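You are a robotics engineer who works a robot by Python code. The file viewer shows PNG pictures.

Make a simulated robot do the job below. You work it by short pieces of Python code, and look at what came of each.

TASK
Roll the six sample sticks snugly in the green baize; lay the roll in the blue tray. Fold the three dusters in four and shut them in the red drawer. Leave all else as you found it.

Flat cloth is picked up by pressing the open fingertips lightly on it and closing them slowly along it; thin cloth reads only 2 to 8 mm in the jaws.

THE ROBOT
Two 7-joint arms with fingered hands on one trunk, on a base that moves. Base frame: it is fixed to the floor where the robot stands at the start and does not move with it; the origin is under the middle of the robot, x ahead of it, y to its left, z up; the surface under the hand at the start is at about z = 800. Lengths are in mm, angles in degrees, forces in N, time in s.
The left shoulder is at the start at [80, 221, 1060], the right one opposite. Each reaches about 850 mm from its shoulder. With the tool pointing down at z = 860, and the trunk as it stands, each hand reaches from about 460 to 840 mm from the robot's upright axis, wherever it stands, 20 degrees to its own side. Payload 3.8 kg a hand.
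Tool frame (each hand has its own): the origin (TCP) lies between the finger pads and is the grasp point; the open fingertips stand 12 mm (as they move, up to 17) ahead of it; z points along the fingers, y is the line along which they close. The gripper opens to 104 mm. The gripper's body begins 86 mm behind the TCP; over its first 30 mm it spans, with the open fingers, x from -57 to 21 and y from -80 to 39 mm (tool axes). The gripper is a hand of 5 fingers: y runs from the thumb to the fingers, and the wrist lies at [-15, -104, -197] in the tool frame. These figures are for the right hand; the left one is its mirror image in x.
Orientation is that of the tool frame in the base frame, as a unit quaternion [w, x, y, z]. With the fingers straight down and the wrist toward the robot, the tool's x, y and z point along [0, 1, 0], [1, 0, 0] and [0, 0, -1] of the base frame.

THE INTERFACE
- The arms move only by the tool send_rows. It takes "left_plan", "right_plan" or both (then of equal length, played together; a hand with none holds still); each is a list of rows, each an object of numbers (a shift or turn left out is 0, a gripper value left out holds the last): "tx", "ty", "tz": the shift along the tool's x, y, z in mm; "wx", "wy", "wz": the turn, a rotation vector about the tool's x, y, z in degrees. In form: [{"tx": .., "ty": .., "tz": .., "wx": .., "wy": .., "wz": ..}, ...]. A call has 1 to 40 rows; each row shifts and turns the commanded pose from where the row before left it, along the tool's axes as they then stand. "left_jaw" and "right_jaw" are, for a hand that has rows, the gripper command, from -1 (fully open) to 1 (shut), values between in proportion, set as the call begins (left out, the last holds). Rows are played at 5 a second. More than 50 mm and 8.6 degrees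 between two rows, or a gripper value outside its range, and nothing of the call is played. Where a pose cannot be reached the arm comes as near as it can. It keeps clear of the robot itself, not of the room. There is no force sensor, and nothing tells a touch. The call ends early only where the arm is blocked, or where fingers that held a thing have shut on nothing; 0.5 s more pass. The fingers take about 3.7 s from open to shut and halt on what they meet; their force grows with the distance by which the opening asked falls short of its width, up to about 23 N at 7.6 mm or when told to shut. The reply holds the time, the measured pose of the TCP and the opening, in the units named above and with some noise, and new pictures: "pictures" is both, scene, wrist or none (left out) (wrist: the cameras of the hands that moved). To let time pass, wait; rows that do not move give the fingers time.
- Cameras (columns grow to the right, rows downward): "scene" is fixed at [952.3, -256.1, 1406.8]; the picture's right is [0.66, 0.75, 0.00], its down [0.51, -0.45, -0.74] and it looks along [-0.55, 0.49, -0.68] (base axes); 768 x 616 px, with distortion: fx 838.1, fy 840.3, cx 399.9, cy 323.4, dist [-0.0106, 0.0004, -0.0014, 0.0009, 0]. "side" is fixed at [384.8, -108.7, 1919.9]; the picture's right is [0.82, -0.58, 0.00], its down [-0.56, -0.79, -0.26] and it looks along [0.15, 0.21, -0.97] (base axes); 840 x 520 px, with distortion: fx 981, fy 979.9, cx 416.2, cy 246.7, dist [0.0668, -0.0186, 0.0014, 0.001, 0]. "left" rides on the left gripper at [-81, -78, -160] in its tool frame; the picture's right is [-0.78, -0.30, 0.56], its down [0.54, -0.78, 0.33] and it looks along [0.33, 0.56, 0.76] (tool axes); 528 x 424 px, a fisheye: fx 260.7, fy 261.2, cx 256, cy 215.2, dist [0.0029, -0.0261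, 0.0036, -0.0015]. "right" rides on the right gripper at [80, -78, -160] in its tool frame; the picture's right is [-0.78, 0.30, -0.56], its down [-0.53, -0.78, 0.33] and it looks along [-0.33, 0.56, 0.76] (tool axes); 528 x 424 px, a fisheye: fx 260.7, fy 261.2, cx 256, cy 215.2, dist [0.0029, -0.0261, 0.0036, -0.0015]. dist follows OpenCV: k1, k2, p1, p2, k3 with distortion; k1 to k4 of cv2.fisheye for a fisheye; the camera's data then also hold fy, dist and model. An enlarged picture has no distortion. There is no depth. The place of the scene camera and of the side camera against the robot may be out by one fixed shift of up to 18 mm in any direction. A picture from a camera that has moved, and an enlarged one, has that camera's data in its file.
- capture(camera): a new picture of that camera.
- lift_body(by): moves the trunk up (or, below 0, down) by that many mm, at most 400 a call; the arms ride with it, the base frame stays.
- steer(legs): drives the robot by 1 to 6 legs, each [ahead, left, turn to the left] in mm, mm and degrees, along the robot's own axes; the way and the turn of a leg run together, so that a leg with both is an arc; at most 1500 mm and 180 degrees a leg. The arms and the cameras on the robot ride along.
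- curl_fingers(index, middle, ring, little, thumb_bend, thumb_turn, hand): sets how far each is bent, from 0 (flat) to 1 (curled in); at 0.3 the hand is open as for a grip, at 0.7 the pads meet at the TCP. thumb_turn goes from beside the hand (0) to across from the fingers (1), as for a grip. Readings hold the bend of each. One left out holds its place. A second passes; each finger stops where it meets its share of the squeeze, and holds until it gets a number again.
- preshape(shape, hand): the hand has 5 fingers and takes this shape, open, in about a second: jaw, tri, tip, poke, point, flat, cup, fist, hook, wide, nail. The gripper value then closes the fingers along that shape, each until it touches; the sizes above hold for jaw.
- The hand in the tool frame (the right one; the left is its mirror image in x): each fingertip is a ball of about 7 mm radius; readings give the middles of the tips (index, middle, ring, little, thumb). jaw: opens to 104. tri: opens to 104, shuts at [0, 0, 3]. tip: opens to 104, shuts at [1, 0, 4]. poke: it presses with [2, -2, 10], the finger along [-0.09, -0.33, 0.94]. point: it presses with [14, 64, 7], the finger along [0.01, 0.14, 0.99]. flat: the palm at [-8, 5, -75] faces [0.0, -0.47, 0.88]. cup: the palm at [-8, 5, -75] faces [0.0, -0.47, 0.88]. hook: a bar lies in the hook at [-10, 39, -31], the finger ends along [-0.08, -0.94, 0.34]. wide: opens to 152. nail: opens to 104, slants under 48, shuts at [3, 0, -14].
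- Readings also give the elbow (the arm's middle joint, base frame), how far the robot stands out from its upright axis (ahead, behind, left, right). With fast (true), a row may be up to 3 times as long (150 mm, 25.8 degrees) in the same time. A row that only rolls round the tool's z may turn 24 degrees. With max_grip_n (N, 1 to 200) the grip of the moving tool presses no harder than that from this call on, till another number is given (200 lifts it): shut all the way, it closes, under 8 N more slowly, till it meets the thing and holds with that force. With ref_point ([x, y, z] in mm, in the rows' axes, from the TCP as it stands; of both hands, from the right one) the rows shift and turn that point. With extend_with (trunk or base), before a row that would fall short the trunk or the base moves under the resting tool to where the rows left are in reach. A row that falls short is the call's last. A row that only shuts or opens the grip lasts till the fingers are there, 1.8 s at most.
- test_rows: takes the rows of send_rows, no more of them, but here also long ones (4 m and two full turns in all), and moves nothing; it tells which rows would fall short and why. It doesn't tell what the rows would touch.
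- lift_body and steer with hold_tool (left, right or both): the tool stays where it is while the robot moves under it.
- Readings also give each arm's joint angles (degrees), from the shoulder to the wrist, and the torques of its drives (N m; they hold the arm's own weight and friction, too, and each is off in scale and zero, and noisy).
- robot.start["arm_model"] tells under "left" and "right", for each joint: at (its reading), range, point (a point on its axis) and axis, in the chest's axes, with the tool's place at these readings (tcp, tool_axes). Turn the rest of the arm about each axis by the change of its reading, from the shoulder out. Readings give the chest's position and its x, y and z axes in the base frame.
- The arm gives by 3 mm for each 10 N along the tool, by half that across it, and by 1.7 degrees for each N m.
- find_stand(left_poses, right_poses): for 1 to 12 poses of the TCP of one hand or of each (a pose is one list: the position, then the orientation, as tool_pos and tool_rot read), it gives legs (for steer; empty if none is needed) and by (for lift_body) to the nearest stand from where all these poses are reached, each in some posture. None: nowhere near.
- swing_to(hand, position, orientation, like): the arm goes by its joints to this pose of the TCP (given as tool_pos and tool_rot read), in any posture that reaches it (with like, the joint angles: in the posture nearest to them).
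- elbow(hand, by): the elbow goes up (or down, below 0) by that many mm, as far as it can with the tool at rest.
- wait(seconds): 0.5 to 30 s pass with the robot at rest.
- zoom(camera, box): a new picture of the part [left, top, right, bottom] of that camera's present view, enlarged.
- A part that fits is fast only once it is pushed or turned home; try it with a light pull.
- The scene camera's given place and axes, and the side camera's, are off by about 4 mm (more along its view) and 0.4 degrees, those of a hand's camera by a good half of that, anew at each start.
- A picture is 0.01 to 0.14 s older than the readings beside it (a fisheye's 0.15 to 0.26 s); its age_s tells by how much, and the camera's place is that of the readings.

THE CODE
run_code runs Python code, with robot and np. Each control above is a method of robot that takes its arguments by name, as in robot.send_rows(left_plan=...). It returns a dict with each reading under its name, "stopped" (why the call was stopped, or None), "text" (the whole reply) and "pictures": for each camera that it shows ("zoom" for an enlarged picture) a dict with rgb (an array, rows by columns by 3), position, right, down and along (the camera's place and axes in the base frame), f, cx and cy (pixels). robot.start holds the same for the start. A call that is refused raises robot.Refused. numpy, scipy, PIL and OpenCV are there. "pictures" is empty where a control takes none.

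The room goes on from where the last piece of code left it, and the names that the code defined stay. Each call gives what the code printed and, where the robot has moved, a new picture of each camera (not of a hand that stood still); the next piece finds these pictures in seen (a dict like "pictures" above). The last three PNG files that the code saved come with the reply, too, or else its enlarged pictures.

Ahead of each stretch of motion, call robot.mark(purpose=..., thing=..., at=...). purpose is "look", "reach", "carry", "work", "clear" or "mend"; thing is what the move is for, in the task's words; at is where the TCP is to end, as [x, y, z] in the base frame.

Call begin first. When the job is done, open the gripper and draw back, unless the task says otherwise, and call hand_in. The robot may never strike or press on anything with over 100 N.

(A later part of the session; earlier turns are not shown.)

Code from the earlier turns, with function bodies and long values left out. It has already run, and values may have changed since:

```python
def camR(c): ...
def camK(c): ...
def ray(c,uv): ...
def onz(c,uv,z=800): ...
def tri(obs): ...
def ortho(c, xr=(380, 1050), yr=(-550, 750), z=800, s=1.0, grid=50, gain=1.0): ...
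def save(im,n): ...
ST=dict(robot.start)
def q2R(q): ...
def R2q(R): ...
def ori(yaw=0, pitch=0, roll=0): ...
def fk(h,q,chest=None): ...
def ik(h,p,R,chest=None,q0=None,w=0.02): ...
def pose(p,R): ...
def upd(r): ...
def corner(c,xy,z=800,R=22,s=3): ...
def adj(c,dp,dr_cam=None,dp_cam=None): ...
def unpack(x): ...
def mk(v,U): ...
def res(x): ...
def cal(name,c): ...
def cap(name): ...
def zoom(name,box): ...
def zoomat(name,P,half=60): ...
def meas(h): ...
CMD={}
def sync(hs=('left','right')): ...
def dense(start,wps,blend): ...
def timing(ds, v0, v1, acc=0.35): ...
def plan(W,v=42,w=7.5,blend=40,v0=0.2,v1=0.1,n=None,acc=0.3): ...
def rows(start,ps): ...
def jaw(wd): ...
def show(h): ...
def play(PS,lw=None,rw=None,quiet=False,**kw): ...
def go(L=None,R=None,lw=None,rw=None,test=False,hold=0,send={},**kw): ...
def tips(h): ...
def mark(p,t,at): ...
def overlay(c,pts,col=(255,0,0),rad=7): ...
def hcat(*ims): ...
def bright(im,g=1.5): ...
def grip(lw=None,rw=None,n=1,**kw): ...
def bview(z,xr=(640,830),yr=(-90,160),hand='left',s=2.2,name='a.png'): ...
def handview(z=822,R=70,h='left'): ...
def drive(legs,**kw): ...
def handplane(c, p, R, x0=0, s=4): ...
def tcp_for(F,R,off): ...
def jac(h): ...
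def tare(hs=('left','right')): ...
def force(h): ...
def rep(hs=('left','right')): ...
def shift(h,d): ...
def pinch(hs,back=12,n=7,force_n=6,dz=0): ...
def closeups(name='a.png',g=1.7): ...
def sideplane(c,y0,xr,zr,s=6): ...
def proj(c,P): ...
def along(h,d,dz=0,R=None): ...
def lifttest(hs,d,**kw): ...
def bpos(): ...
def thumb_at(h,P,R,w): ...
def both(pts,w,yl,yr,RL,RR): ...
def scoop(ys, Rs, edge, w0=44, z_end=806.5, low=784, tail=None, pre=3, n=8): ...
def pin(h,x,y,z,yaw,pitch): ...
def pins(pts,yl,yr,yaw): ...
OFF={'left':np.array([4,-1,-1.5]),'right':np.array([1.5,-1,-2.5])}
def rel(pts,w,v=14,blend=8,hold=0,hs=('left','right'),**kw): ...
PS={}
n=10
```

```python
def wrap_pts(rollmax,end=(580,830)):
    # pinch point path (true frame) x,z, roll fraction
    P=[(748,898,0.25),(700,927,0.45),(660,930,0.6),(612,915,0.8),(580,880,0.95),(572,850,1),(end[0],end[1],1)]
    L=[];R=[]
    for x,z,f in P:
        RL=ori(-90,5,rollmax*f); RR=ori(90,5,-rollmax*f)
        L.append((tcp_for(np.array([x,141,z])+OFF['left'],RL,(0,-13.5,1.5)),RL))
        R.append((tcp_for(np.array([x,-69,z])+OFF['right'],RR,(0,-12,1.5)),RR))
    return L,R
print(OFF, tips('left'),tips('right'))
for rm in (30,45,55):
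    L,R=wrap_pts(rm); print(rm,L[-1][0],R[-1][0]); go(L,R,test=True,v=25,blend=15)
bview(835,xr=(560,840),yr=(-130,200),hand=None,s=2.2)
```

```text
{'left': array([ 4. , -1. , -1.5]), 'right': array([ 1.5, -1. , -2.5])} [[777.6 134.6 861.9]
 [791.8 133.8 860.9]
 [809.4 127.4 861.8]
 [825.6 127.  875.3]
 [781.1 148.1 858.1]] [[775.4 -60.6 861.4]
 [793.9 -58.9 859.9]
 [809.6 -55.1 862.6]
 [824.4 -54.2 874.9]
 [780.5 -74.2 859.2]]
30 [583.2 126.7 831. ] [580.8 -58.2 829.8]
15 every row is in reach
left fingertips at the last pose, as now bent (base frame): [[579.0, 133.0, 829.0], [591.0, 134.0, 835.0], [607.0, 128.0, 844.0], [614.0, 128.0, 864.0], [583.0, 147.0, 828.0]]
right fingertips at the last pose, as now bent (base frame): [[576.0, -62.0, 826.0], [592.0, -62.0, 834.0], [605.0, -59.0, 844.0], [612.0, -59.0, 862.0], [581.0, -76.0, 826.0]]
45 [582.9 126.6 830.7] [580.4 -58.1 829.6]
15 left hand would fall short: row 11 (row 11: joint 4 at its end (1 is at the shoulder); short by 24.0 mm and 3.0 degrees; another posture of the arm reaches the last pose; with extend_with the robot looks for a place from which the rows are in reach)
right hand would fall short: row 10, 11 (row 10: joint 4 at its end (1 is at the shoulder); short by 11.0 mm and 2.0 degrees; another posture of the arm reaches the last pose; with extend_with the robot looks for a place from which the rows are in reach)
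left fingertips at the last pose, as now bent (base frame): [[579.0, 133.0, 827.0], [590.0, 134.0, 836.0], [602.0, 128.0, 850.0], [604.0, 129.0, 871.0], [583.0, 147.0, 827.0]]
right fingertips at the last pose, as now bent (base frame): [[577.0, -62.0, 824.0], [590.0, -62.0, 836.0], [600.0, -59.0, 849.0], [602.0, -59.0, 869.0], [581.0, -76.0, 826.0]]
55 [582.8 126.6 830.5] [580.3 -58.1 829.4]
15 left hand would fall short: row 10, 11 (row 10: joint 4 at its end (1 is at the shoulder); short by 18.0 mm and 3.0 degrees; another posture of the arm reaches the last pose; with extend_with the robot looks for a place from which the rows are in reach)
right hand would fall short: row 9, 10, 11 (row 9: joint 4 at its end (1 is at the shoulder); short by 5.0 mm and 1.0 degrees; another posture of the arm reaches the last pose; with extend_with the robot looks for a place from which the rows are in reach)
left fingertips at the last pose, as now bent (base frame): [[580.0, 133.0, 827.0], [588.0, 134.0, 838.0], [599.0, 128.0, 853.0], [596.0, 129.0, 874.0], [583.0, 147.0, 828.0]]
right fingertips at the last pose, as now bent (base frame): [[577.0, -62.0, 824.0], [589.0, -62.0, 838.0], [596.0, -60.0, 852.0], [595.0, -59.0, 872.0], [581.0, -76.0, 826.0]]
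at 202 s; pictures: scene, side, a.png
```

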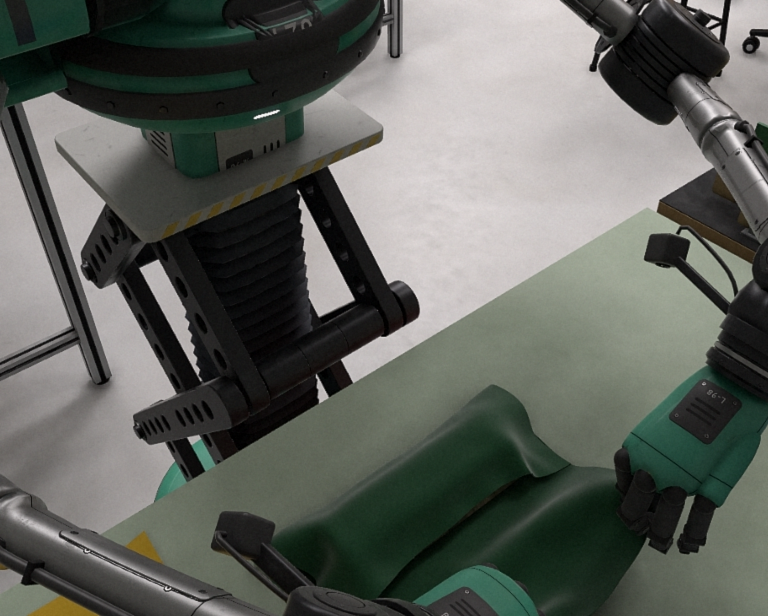

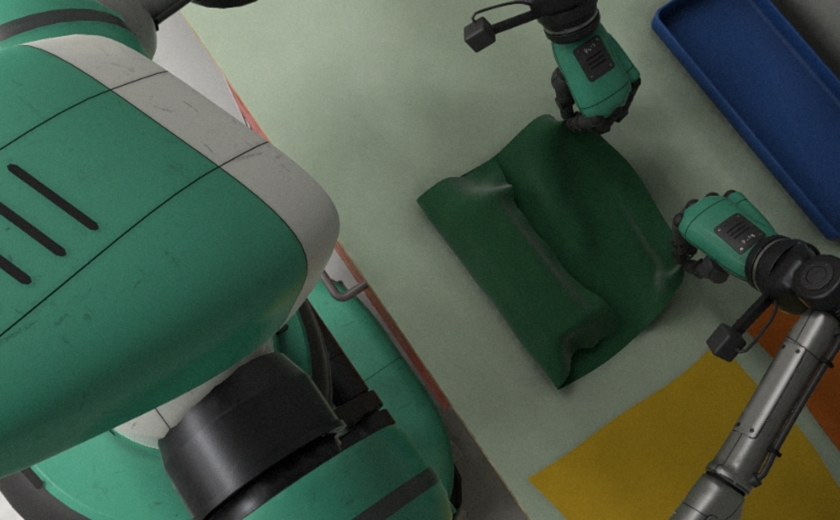

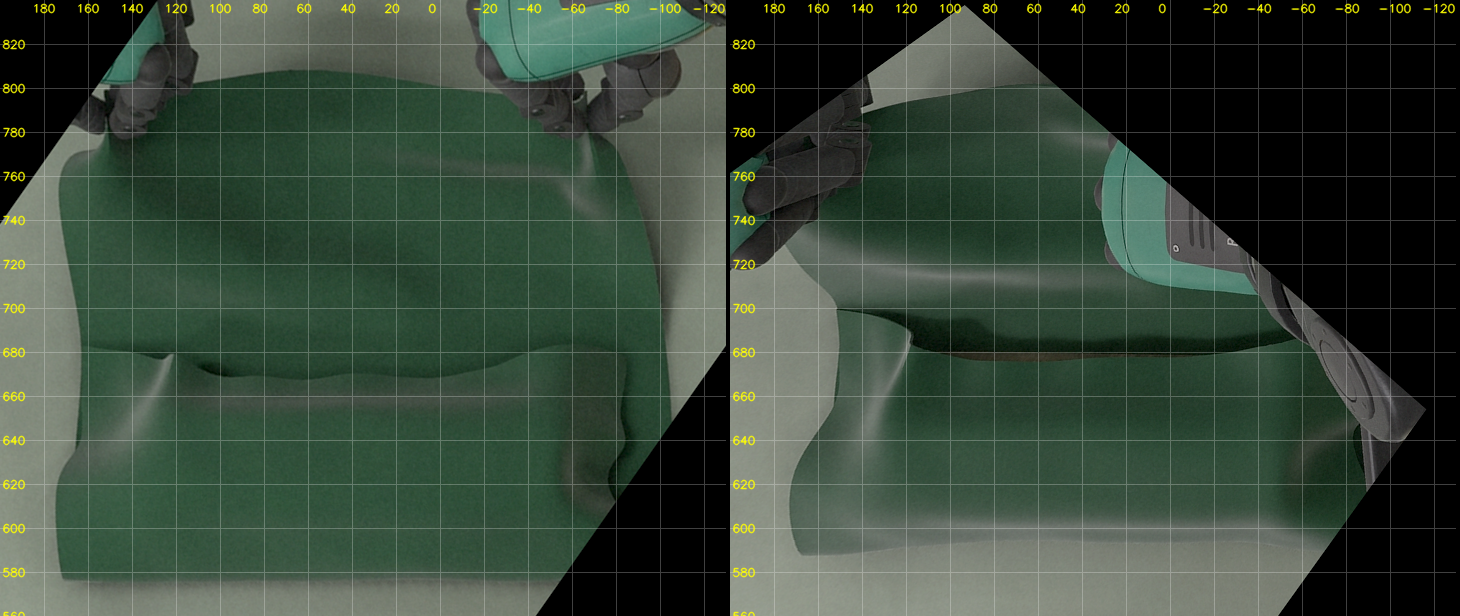

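```python
print(robot.start['arm_model']['left'])
def rollpose(h,x,z,roll,y=None,pitch=5):
    sg=1 if h=='left' else -1
    R=ori(-90*sg,pitch,roll*sg); y=y if y is not None else (141 if h=='left' else -69)
    return (tcp_for(np.array([x,y,z],float)+OFF[h],R,(0,-13.5 if h=='left' else -12,1.5)),R)
for rm in (60,75,90):
    ps={h:[pose(*rollpose(h,700,927,rm*0.55)),pose(*rollpose(h,612,915,rm*0.85)),pose(*rollpose(h,570,838,rm))] for h in('left','right')}
    try: print(rm,robot.find_stand(left_poses=ps['left'],right_poses=ps['right'])['text'])
    except Exception as e: print(e)
```

```text
{'at': [67.76, 65.78, -17.4, 139.13, 74.56, -107.23, 53.99], 'range': [[-66.0, 170.0], [-23.0, 147.0], [-147.0, 147.0], [2.0, 144.0], [-164.0, 164.0], [-115.0, 115.0], [-172.0, 172.0]], 'point': [[39.6, 152.1, 0.2], [39.6, 221.1, 0.2], [72.9, 301.0, -13.4], [168.7, 483.8, -22.0], [201.7, 417.9, 58.3], [227.2, 246.1, 198.3], [270.4, 245.9, 164.2]], 'axis': [[0.0, -1.0, 0.0], [0.3782, 0.0, 0.9257], [-0.3797, -0.912, 0.1551], [0.6925, -0.3914, -0.6061], [-0.1143, 0.7699, -0.6278], [-0.5023, -0.59, -0.6321], [-0.7848, 0.0041, 0.6198]], 'slides': [False, False, False, False, False, False, False], 'tcp': [378.3, 230.1, 34.1], 'tool_axes': [[0.0016, 1.0, -0.0046], [0.9673, -0.0004, 0.2538], [0.2537, -0.0048, -0.9673]]}
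60 legs: []
by: 100.0
75 legs: [[-75.0, 0.0, 0.0]]
by: 0.0
90 legs: [[-75.0, 0.0, 0.0]]
by: 0.0
at 202 s; pictures: scene, side
```

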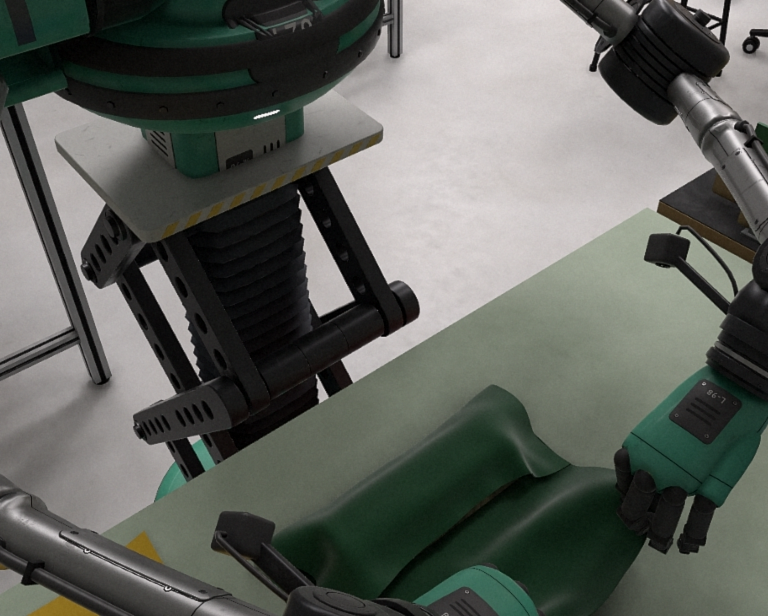

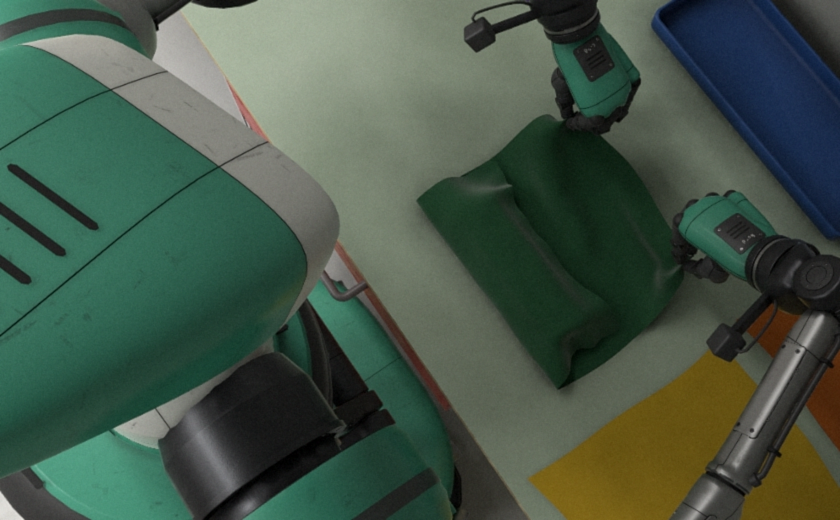

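```python
np.set_printoptions(precision=1,suppress=True,linewidth=160)
for back in (100,150,200):
  ch=(np.array(ST['chest position'])-[back,0,0],ST['chest axes'])
  print('back',back)
  for h in('left','right'):
    q=ST[h+'_joint angles']
    for x,z,ro in[(782,860,0),(748,898,25),(700,927,50),(660,930,65),(612,915,80),(580,880,85),(570,838,85)]:
        p,R=rollpose(h,x,z,ro); q,e,el=ik(h,p,R,ch,q)
        cam=p+R.apply([-81 if h=='left' else 80,-78,-160])
        print(h,(x,z,ro),q,round(e,1),'elbow',el,'cam',cam)
```

```text
back 100
left (782, 860, 0) [ 72.5   4.2 -55.4  26.   93.4 -73.1 -81.5] 0.1 elbow [ 485.8  323.9 1106.6] cam [ 705.   218.3 1013.8]
left (748, 898, 25) [ 54.2  29.1 -53.3  85.2  72.9 -54.1 -60.3] 0.0 elbow [ 423.1  448.3 1042.2] cam [ 610.3  214.  1002.6]
left (700, 927, 50) [ 34.   36.9 -46.1 113.3  39.3 -41.5 -50.4] 0.0 elbow [347.3 486.  997.6] cam [528.2 207.9 961.5]
left (660, 930, 65) [ 15.2  35.8 -40.2 123.1  15.3 -32.2 -50.5] 0.0 elbow [276.2 483.3 962.7] cam [483.4 203.8 917.7]
left (612, 915, 80) [ -7.8  28.  -33.2 124.9  -4.8 -13.6 -59.9] 0.0 elbow [175.3 451.5 938.3] cam [442.9 199.7 856.4]
left (580, 880, 85) [-18.2  22.8 -30.4 120.2 -10.8   0.4 -66. ] 0.0 elbow [124.6 428.6 939.8] cam [416.1 198.4 806.5]
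left (570, 838, 85) [-20.   20.2 -29.8 112.9 -11.7   7.9 -67.8] 0.0 elbow [114.8 416.4 938.8] cam [406.1 198.4 764.5]
right (782, 860, 0) [ 69.8  16.1 -44.   27.5  88.1 -83.6 -91.4] 0.1 elbow [ 473.4 -176.5 1100.4] cam [ 703.5 -149.8 1012.6]
right (748, 898, 25) [ 43.3  39.2 -34.9  85.8  82.7 -63.8 -78.9] 0.0 elbow [ 370.7 -286.2 1032. ] cam [ 608.7 -145.6 1001.9]
right (700, 927, 50) [ 17.6  51.1 -23.5 114.2  71.5 -38.7 -80.3] 0.0 elbow [ 272.9 -333.8 1020.6] cam [ 526.4 -139.5  961.1]
right (660, 930, 65) [ -2.9  53.7 -15.6 124.5  62.4 -19.9 -86.2] 0.0 elbow [ 208.  -344.3 1021.1] cam [ 481.3 -135.4  917.5]
right (612, 915, 80) [-18.7  57.  -17.1 126.6  52.9   6.3 -93.8] 0.0 elbow [ 163.1 -353.5 1038.8] cam [ 440.6 -131.3  856.2]
right (580, 880, 85) [-22.   57.  -23.7 121.9  45.8  20.  -95.4] 0.0 elbow [ 151.7 -351.9 1039.8] cam [ 413.6 -130.   806.4]
right (570, 838, 85) [-18.6  55.  -30.7 114.6  41.   25.7 -93.2] 0.0 elbow [ 155.6 -344.  1027.7] cam [ 403.6 -130.   764.4]
back 150
left (782, 860, 0) [ 77.6  -2.1 -54.5  11.   94.3 -68.4 -89.5] 29.1 elbow [ 441.1  291.7 1132.5] cam [ 705.   218.3 1013.8]
left (748, 898, 25) [ 61.3  22.8 -55.7  69.   79.8 -53.3 -69.6] 0.0 elbow [ 400.3  417.7 1062.3] cam [ 610.3  214.  1002.6]
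left (700, 927, 50) [ 41.4  33.4 -48.3 102.   46.8 -39.  -56.7] 0.0 elbow [ 327.6  469.8 1008.8] cam [528.2 207.9 961.5]
left (660, 930, 65) [ 23.3  33.  -41.3 113.6  23.4 -30.3 -55.8] 0.0 elbow [261.2 470.4 967.2] cam [483.4 203.8 917.7]
left (612, 915, 80) [  2.   26.8 -34.1 117.3   4.8 -13.9 -64.5] 0.0 elbow [170.4 445.3 933.7] cam [442.9 199.7 856.4]
left (580, 880, 85) [ -7.7  23.1 -32.  113.9  -1.   -1.5 -69.9] 0.0 elbow [123.5 428.9 929.1] cam [416.1 198.4 806.5]
left (570, 838, 85) [ -9.6  21.2 -32.1 107.1  -2.1   5.7 -71.5] 0.0 elbow [114.  419.7 927.3] cam [406.1 198.4 764.5]
right (782, 860, 0) [ 76.8   9.  -41.7  11.   84.6 -78.2 -99.2] 28.0 elbow [ 439.2 -142.  1132.9] cam [ 703.5 -149.8 1012.6]
right (748, 898, 25) [ 51.6  31.2 -35.8  69.6  82.3 -66.2 -85.9] 0.0 elbow [ 359.4 -251.3 1042.6] cam [ 608.7 -145.6 1001.9]
right (700, 927, 50) [ 26.7  43.4 -25.8 102.9  73.5 -43.1 -86.6] 0.0 elbow [ 260.8 -305.8 1007.3] cam [ 526.4 -139.5  961.1]
right (660, 930, 65) [  9.   47.8 -20.4 114.8  68.7 -24.6 -93.7] 0.0 elbow [ 196.3 -323.3 1001.3] cam [ 481.3 -135.4  917.5]
right (612, 915, 80) [ -1.6  57.7 -28.3 118.9  60.5   5.5 -96. ] 0.0 elbow [ 160.8 -353.  1032.7] cam [ 440.6 -131.3  856.2]
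right (580, 880, 85) [ -5.2  58.1 -34.4 115.5  53.3  19.1 -96.7] 0.0 elbow [ 148.2 -352.8 1032.5] cam [ 413.6 -130.   806.4]
right (570, 838, 85) [ -3.   55.9 -40.8 108.7  48.   24.8 -93.9] 0.0 elbow [ 151.4 -344.6 1021.5] cam [ 403.6 -130.   764.4]
back 200
left (782, 860, 0) [ 78.   -2.  -55.8  11.   95.4 -62.  -90.4] 62.4 elbow [ 391.6  292.2 1134.3] cam [ 705.   218.3 1013.8]
left (748, 898, 25) [ 69.5  13.6 -58.2  46.6  88.8 -53.2 -82.7] 0.0 elbow [ 377.1  371.  1092.4] cam [ 610.3  214.  1002.6]
left (700, 927, 50) [ 49.1  29.4 -51.3  89.2  55.5 -36.2 -64.5] 0.0 elbow [ 307.8  450.5 1025.1] cam [528.2 207.9 961.5]
left (660, 930, 65) [ 31.3  30.  -43.  102.9  32.  -27.9 -62.1] 0.0 elbow [245.8 456.  976.8] cam [483.4 203.8 917.7]
left (612, 915, 80) [ 11.3  25.2 -35.4 108.5  14.8 -13.1 -70.3] 0.0 elbow [163.6 437.1 935.7] cam [442.9 199.7 856.4]
left (580, 880, 85) [  2.4  22.8 -34.  106.2   9.5  -1.8 -75.2] 0.0 elbow [121.5 426.5 926.3] cam [416.1 198.4 806.5]
left (570, 838, 85) [  0.8  21.6 -35.   99.9   8.4   5.2 -76.3] 0.0 elbow [113.5 420.3 923.9] cam [406.1 198.4 764.5]
right (782, 860, 0) [ 76.9   7.8 -34.6  11.   77.2 -72.1 -99.5] 60.8 elbow [ 390.2 -138.6 1135.5] cam [ 703.5 -149.8 1012.6]
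right (748, 898, 25) [ 60.9  20.2 -31.7  47.5  78.2 -69.2 -96.4] 0.0 elbow [ 350.6 -201.4 1067.1] cam [ 608.7 -145.6 1001.9]
right (700, 927, 50) [ 32.9  32.3 -22.1  90.1  71.9 -50.  -94.8] 0.0 elbow [ 247.5 -261.2  992.3] cam [ 526.4 -139.5  961.1]
right (660, 930, 65) [  16.    35.1  -16.9  104.1   71.2  -34.5 -104.6] 0.0 elbow [ 179.1 -275.1  968.8] cam [ 481.3 -135.4  917.5]
right (612, 915, 80) [ 16.3  57.5 -41.7 110.1  61.7   6.6 -91.7] 0.0 elbow [ 159.8 -349.7 1036.9] cam [ 440.6 -131.3  856.2]
right (580, 880, 85) [ 10.9  57.2 -45.3 107.9  56.4  18.7 -94.2] 0.0 elbow [ 142.9 -347.9 1029.8] cam [ 413.6 -130.   806.4]
right (570, 838, 85) [ 11.9  54.7 -50.7 101.4  51.5  24.5 -91.5] 0.0 elbow [ 145.3 -339.1 1018.9] cam [ 403.6 -130.   764.4]
at 202 s; pictures: none, as the robot has not moved
```

```python
def wp(pts,yl=142,yr=-70): return [rollpose('left',x,z,ro,yl) for x,z,ro in pts],[rollpose('right',x,z,ro,yr) for x,z,ro in pts]
L,R=wp([(762,888,20),(736,905,50)])
t=go(L,R,test=True,v=20,blend=15)
if 'short' not in t:
    mark('work','green baize (outer flap over the sticks)',(616,128,905))
    go(L,R,0,0,v=20,blend=15,send=dict(quiet=True))
    drive([[-115,0,0]])
    print(tips('left'),tips('right'))
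    save(hcat(cap('left')['rgb'],cap('right')['rgb']),'a.png')
```

```text
10 every row is in reach
left fingertips at the last pose, as now bent (base frame): [[735.0, 134.0, 902.0], [745.0, 135.0, 912.0], [757.0, 129.0, 926.0], [756.0, 130.0, 947.0], [739.0, 148.0, 902.0]]
right fingertips at the last pose, as now bent (base frame): [[733.0, -64.0, 899.0], [745.0, -64.0, 912.0], [754.0, -61.0, 926.0], [755.0, -61.0, 945.0], [737.0, -78.0, 901.0]]
base [158.6, 110.9, -0.5] chest [152.2, 108.6, 1206.3] [490.0, 370.0, 490.0, 560.0] [('left', array([623.1, 127.8, 905.3])), ('right', array([620.6, -58.4, 904.2]))]
[[620.3 134.8 899.9]
 [629.7 134.5 911.1]
 [640.8 129.2 925.2]
 [641.1 129.6 946.3]
 [624.  148.2 900.6]] [[618.5 -61.5 898.2]
 [630.2 -62.7 911.8]
 [638.5 -60.  925.7]
 [638.6 -59.7 945. ]
 [621.2 -77.  900.6]]
at 206 s; pictures: scene, right, left, side, a.png
```

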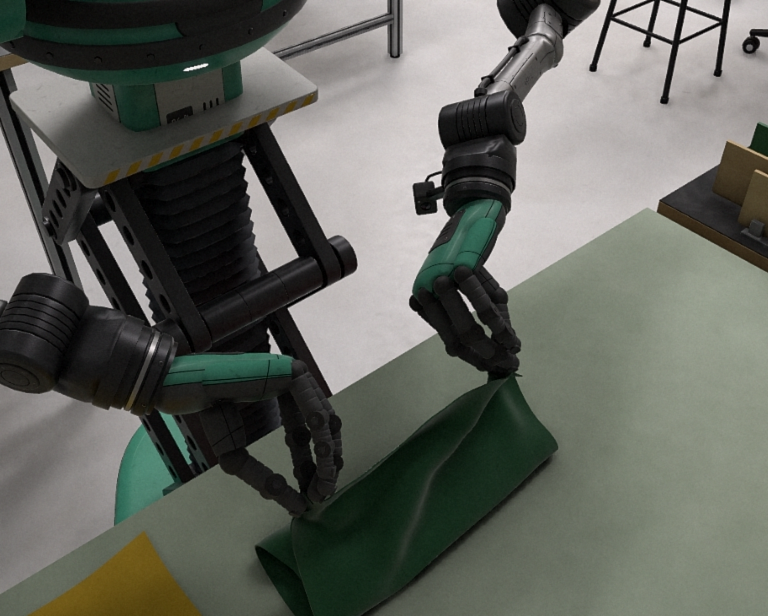

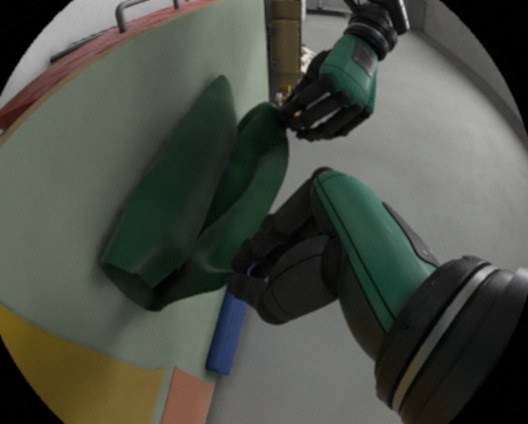

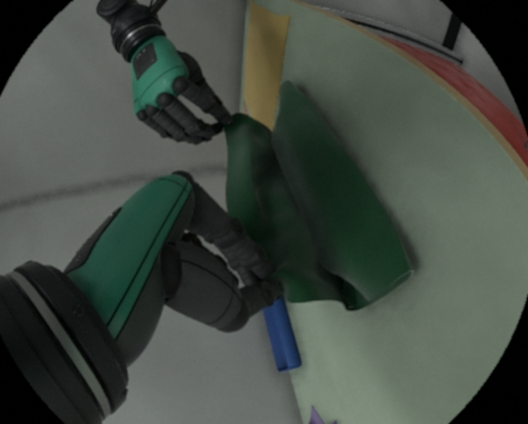

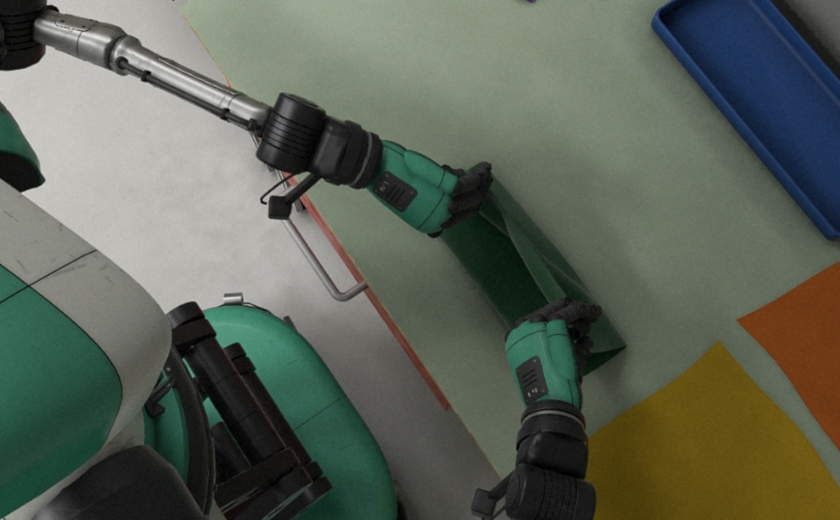

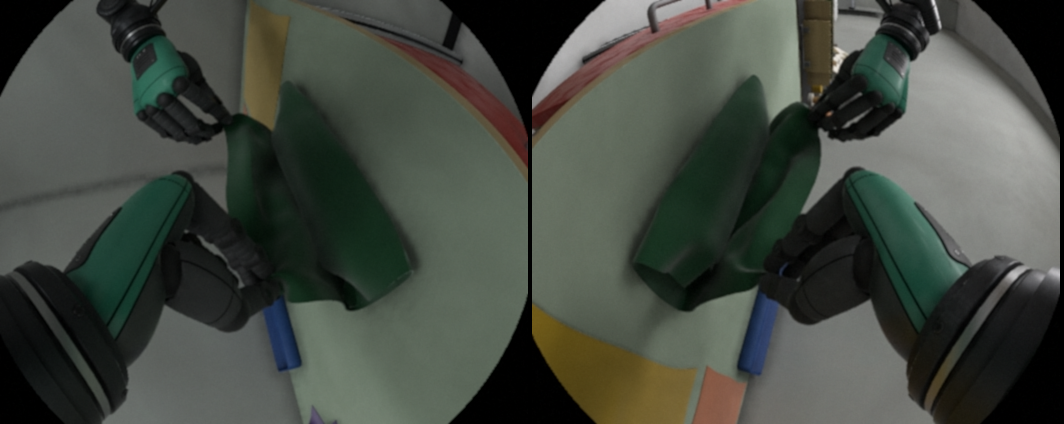

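```python
tare()
L,R=wp([(600,890,72),(586,868,85),(580,850,90)],yl=143,yr=-70)
t=go(L,R,test=True,v=16,blend=12)
if 'short' not in t:
    mark('work','green baize (outer flap over the sticks)',L[-1][0])
    go(L,R,0,0,v=16,blend=12,send=dict(quiet=True)); rep()
    bview(835,xr=(530,740),yr=(-130,200),hand=None,s=2.4)
    save(bright(hcat(zoom('left',[130,60,430,360])['rgb'],zoom('right',[100,60,400,360])['rgb']),1.6),'b.png')
```

```text
9 every row is in reach
left fingertips at the last pose, as now bent (base frame): [[583.0, 135.0, 845.0], [583.0, 136.0, 859.0], [583.0, 131.0, 877.0], [569.0, 131.0, 893.0], [584.0, 149.0, 847.0]]
right fingertips at the last pose, as now bent (base frame): [[581.0, -62.0, 843.0], [581.0, -64.0, 861.0], [579.0, -61.0, 877.0], [567.0, -61.0, 892.0], [581.0, -78.0, 846.0]]
left z 850.0 cmd 849.7 F (array([9.3, 2.9, 0.6]), 0.1) w 0.9 tips [ -6.1   1.1  -6.2   0.9   0.3   0.6 -20.4   2.4]
right z 848.6 cmd 848.5 F (array([ 6.7, -1.6, -0.6]), 0.8) w 0.0 tips [ -3.6   2.   -3.6   2.3   0.4  -0.1 -18.3   2. ]
at 212 s; pictures: scene, right, left, side, a.png, b.png
```

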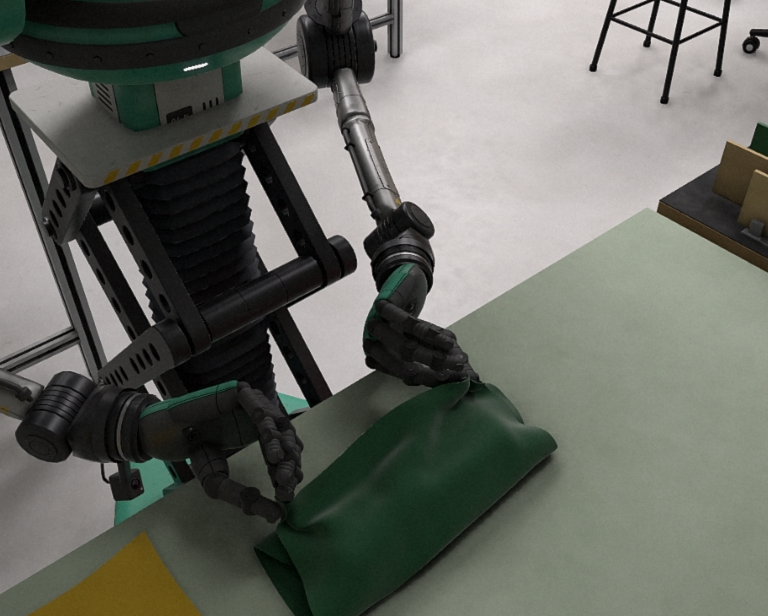

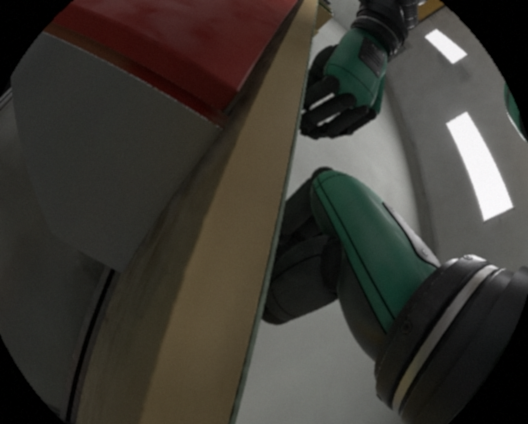

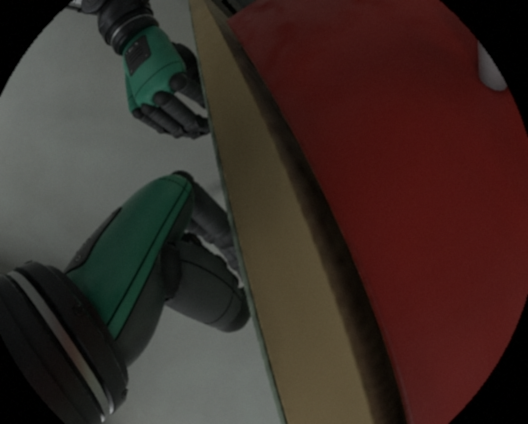

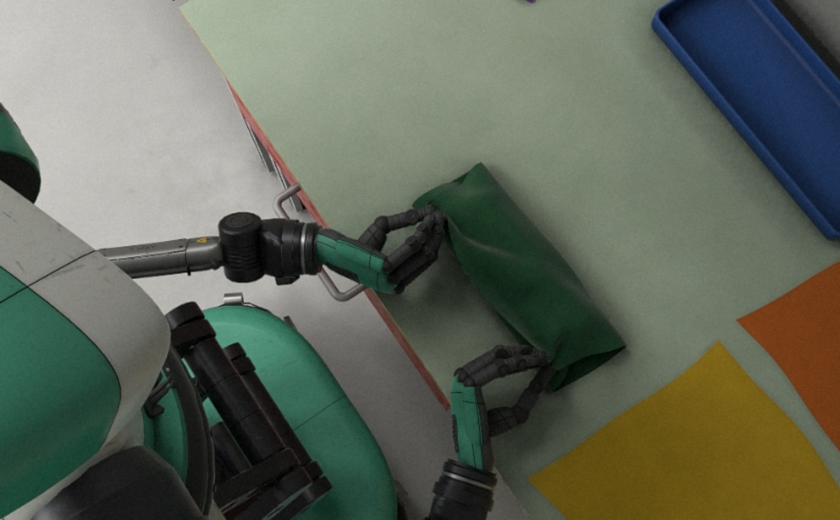

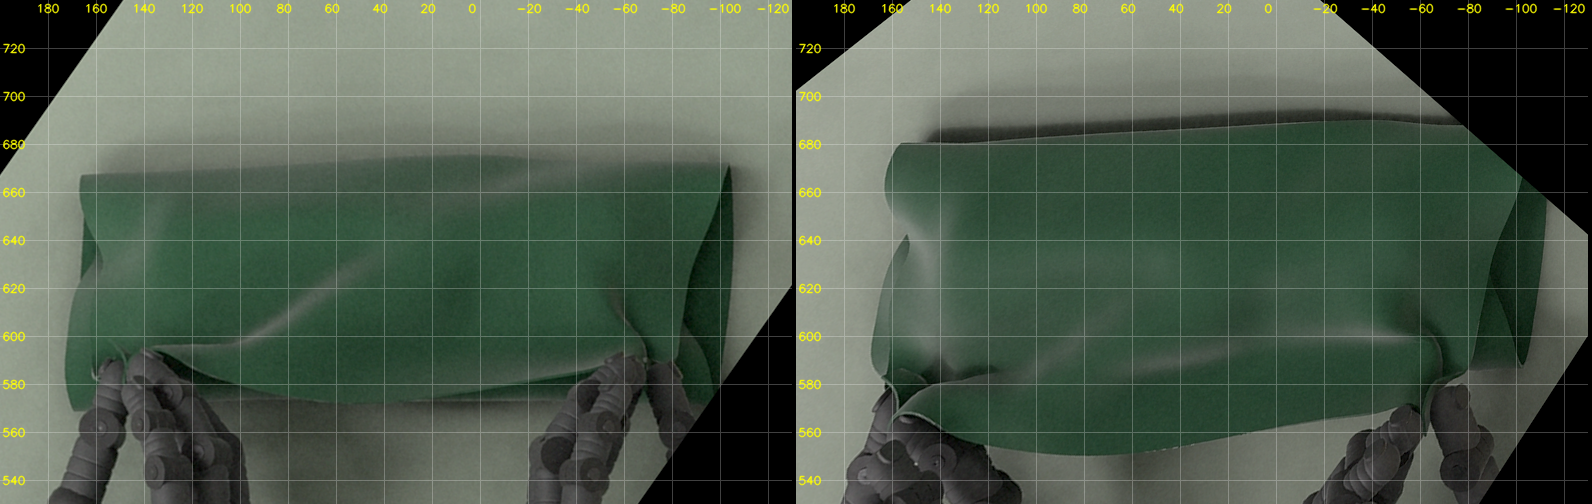

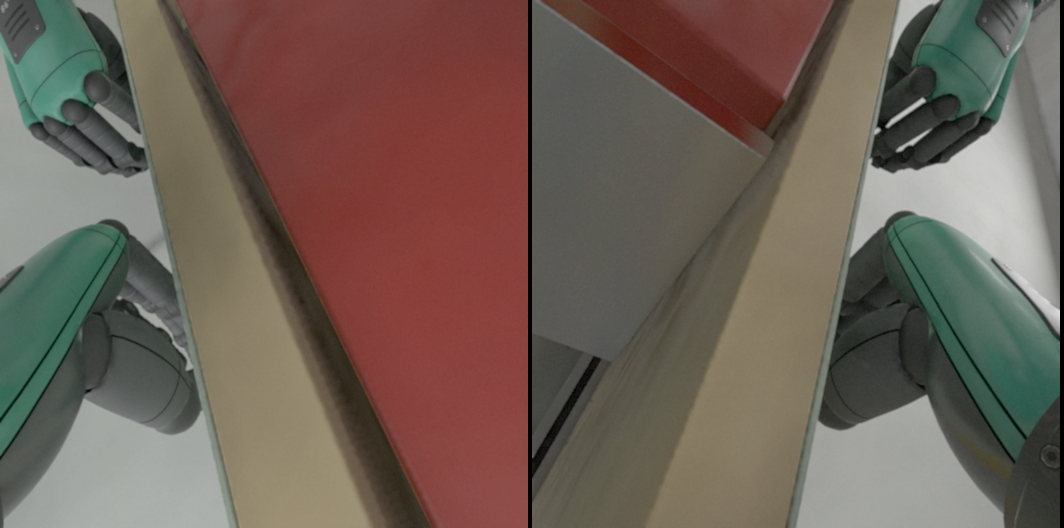

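```python
L,R=wp([(578,841,89)],yl=143,yr=-70); L=[(L[0][0]+[1,0,0],L[0][1])]; R=[(R[0][0]+[-2,0,0],R[0][1])]
go(L,R,0,0,v=8,send=dict(quiet=True)); rep()
mark('clear','green baize',CMD['left'][0]+[-40,12,4])
rel([(-4,1,-1),(-18,6,0),(-42,12,4)],24,v=11,blend=6,hold=1)
rep()
bview(835,xr=(530,740),yr=(-130,200),hand=None,s=2.4)
```

```text
left z 841.3 cmd 840.7 F (array([9.6, 2.8, 0.7]), 0.3) w 0.9 tips [ -6.1   1.1  -6.2   0.9   0.3   0.6 -20.4   2.4]
right z 839.2 cmd 839.6 F (array([ 8.3, -0.4, -1.5]), 0.4) w 0.0 tips [ -3.6   2.   -3.6   2.3   0.4  -0.1 -18.3   2. ]
left z 845.2 cmd 844.7 F (array([14.1,  1. , -0.4]), -0.1) w 24.4 tips [ 18.9   3.7  19.    3.1  18.3  -0.5 -20.3   2.8]
right z 844.2 cmd 843.6 F (array([11.1,  1.4, -2.3]), 0.2) w 24.4 tips [ 18.6   4.   18.8   4.   20.   -0.2 -19.4   2.6]
at 216 s; pictures: scene, right, left, side, a.png
```

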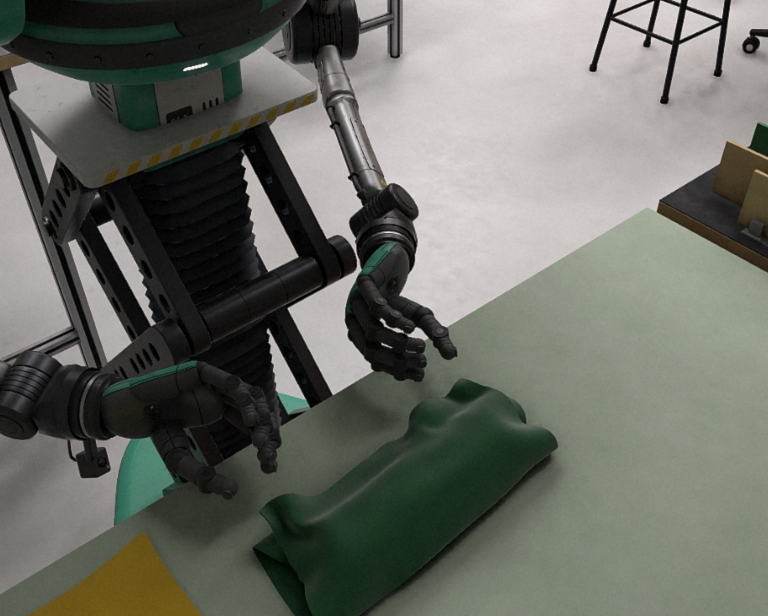

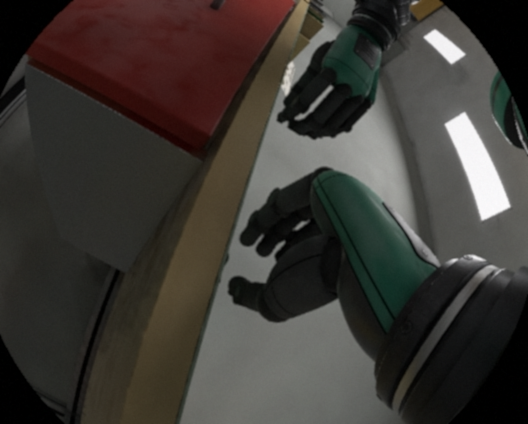

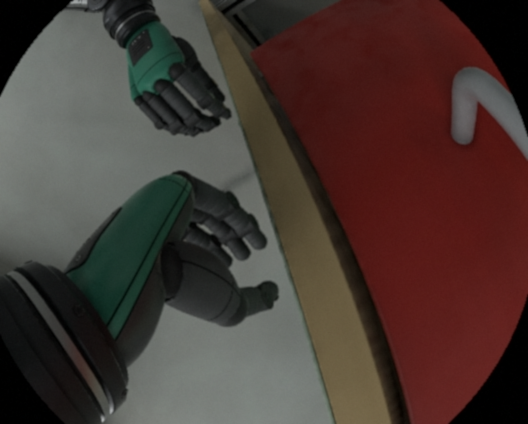

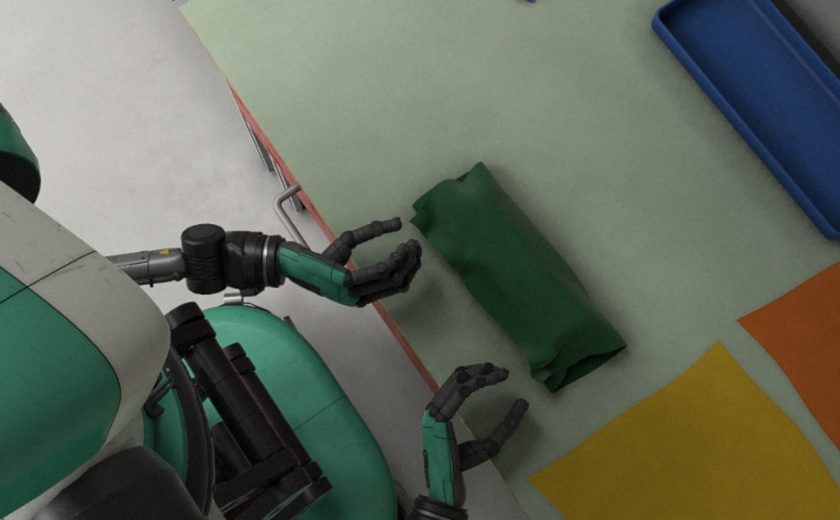

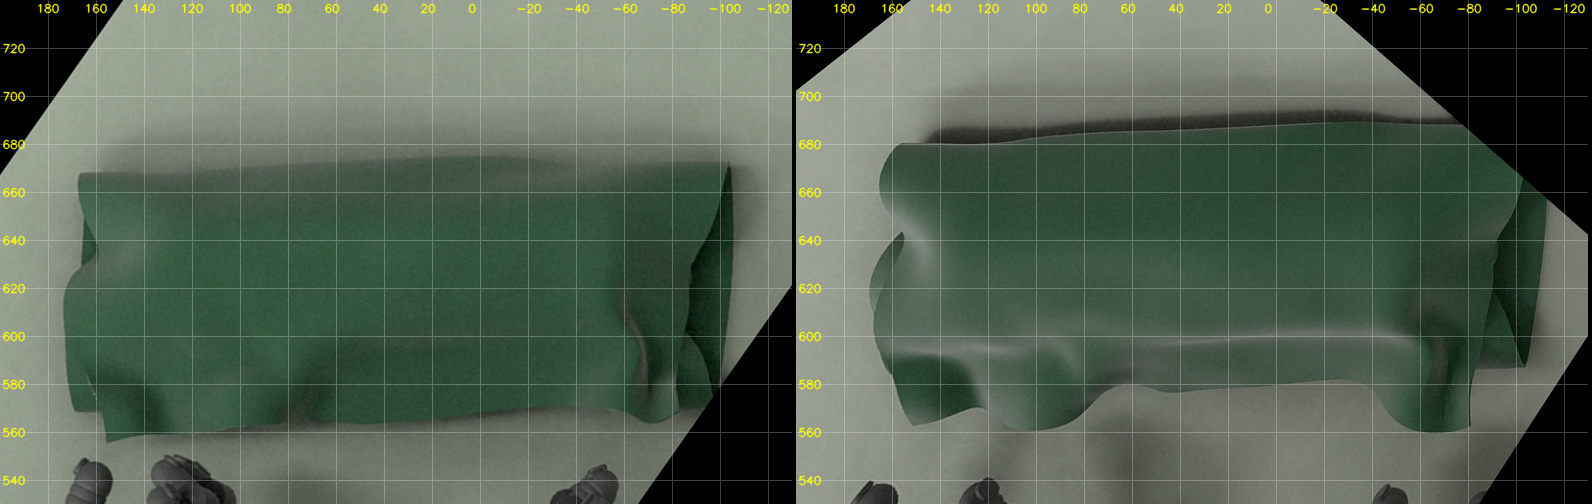

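```python
z1=zoom('side',[640,0,840,250]); z2=zoom('scene',[235,490,375,616]); z3=zoom('side',[500,300,660,420])
save(bright(hcat(z1['rgb'],),1.6),'a.png'); save(bright(hcat(z2['rgb'],z3['rgb']),1.9),'b.png')
save(hcat(ortho(z1,xr=(930,1120),yr=(-160,230),z=842,s=2.2,gain=1.7,grid=20),ortho(z1,xr=(930,1120),yr=(-160,230),z=810,s=2.2,gain=1.7,grid=20)),'c.png')
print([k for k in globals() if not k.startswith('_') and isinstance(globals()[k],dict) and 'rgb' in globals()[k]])
```

```text
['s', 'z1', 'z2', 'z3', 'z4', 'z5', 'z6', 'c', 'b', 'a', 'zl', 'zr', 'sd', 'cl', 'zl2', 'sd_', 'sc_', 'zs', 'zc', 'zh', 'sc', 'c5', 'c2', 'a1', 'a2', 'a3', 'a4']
at 216 s; pictures: a.png, b.png, c.png
```

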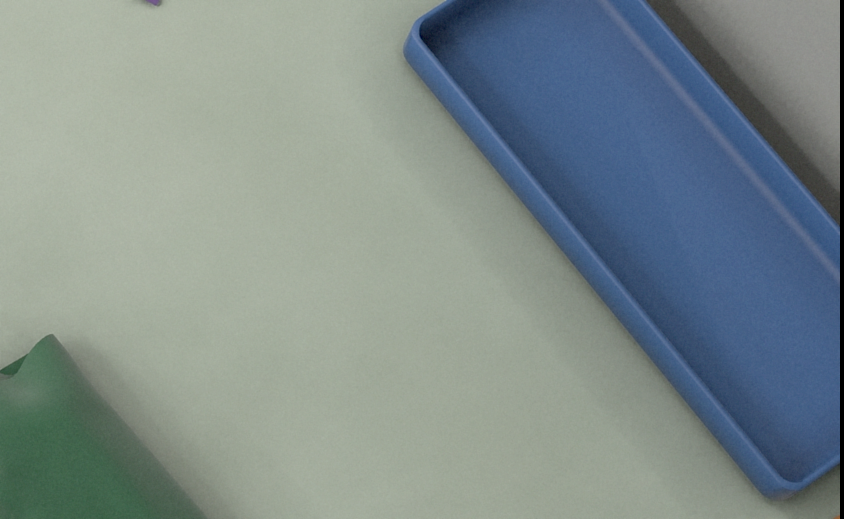

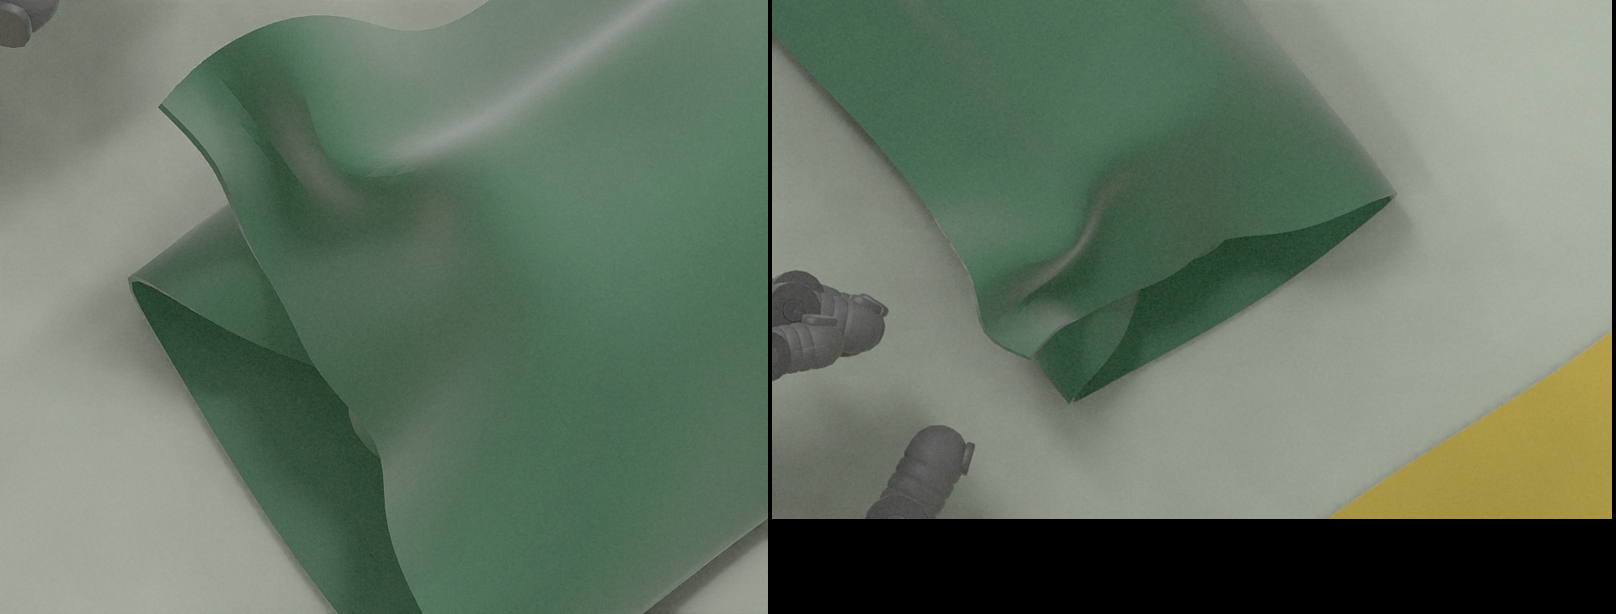

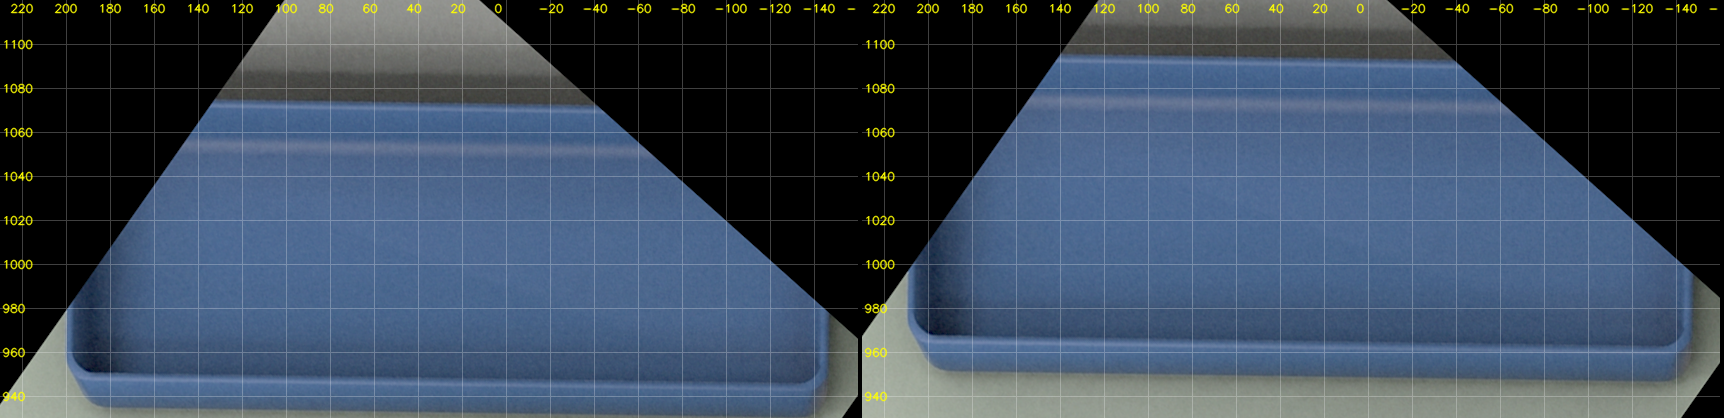

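```python
CAMO={'left':np.array([-81,-78,-160.]),'right':np.array([80,-78,-160.])}
def clearance(PS,verbose=True):
    # lowest margin of camera / wrist / hand body points against the table slab, and between the two hands
    out={}
    for h in PS:
        sg=1 if h=='right' else -1
        pts=np.array([CAMO[h],[-15*sg,-104,-197],[24*sg,-60,-70],[-58*sg,60,-60],[24*sg,60,-30],[0,-60,3],[0,60,3]]); rad=np.array([28,50,0,0,0,7,7])
        m=np.full(len(pts),1e9)
        for p,R in PS[h]:
            Q=p+R.apply(pts); dx=np.maximum(475-Q[:,0],0); dz=np.maximum(Q[:,2]-807,0); m=np.minimum(m,np.hypot(dx,dz)-rad)
        out[h]=m.round()
    if len(PS)==2:
        d=1e9
        for (p,R),(q,S) in zip(PS['left'],PS['right']):
            A=p+R.apply(np.array([CAMO['left'],[0,0,-60],[0,0,0],[15,-104,-197]])); B=q+S.apply(np.array([CAMO['right'],[0,0,-60],[0,0,0],[-15,-104,-197]]))
            d=min(d,np.linalg.norm(A[:,None]-B[None],axis=2).min())
        out['between']=round(d)
    if verbose: print(out)
    return out
Rg=ori(2,0)
Rw=[(np.array([548.,-62,895]),ori(72,8,-62)),(np.array([600.,10,910]),ori(22,6,-14)),(np.array([624.,40,868]),Rg)]
Lw=[(np.array([548.,175,900]),ori(-72,8,62)),(np.array([570.,290,935]),ori(-25,10,15)),(np.array([590.,360,940]),ori(-5,10))]
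clearance(plan({'left':Lw,'right':Rw})); t=go(Lw,Rw,test=True)
```

```text
{'left': array([ 73.,  95.,  18., 109.,  26.,  29.,  41.]), 'right': array([ 78.,  99.,  19., 107.,  24.,  28.,  39.]), 'between': 150}
19 left hand would fall short: row 11 (row 11: joint 4 at its end (1 is at the shoulder); short by 8.0 mm and 3.0 degrees; another posture of the arm reaches the last pose; with extend_with the robot looks for a place from which the rows are in reach)
left fingertips at the last pose, as now bent (base frame): [[608.0, 352.0, 939.0], [609.0, 369.0, 940.0], [610.0, 386.0, 943.0], [612.0, 401.0, 956.0], [570.0, 362.0, 934.0]]
right fingertips at the last pose, as now bent (base frame): [[641.0, 47.0, 864.0], [642.0, 30.0, 864.0], [644.0, 14.0, 868.0], [646.0, -2.0, 880.0], [603.0, 39.0, 865.0]]
at 216 s; pictures: scene, side
```

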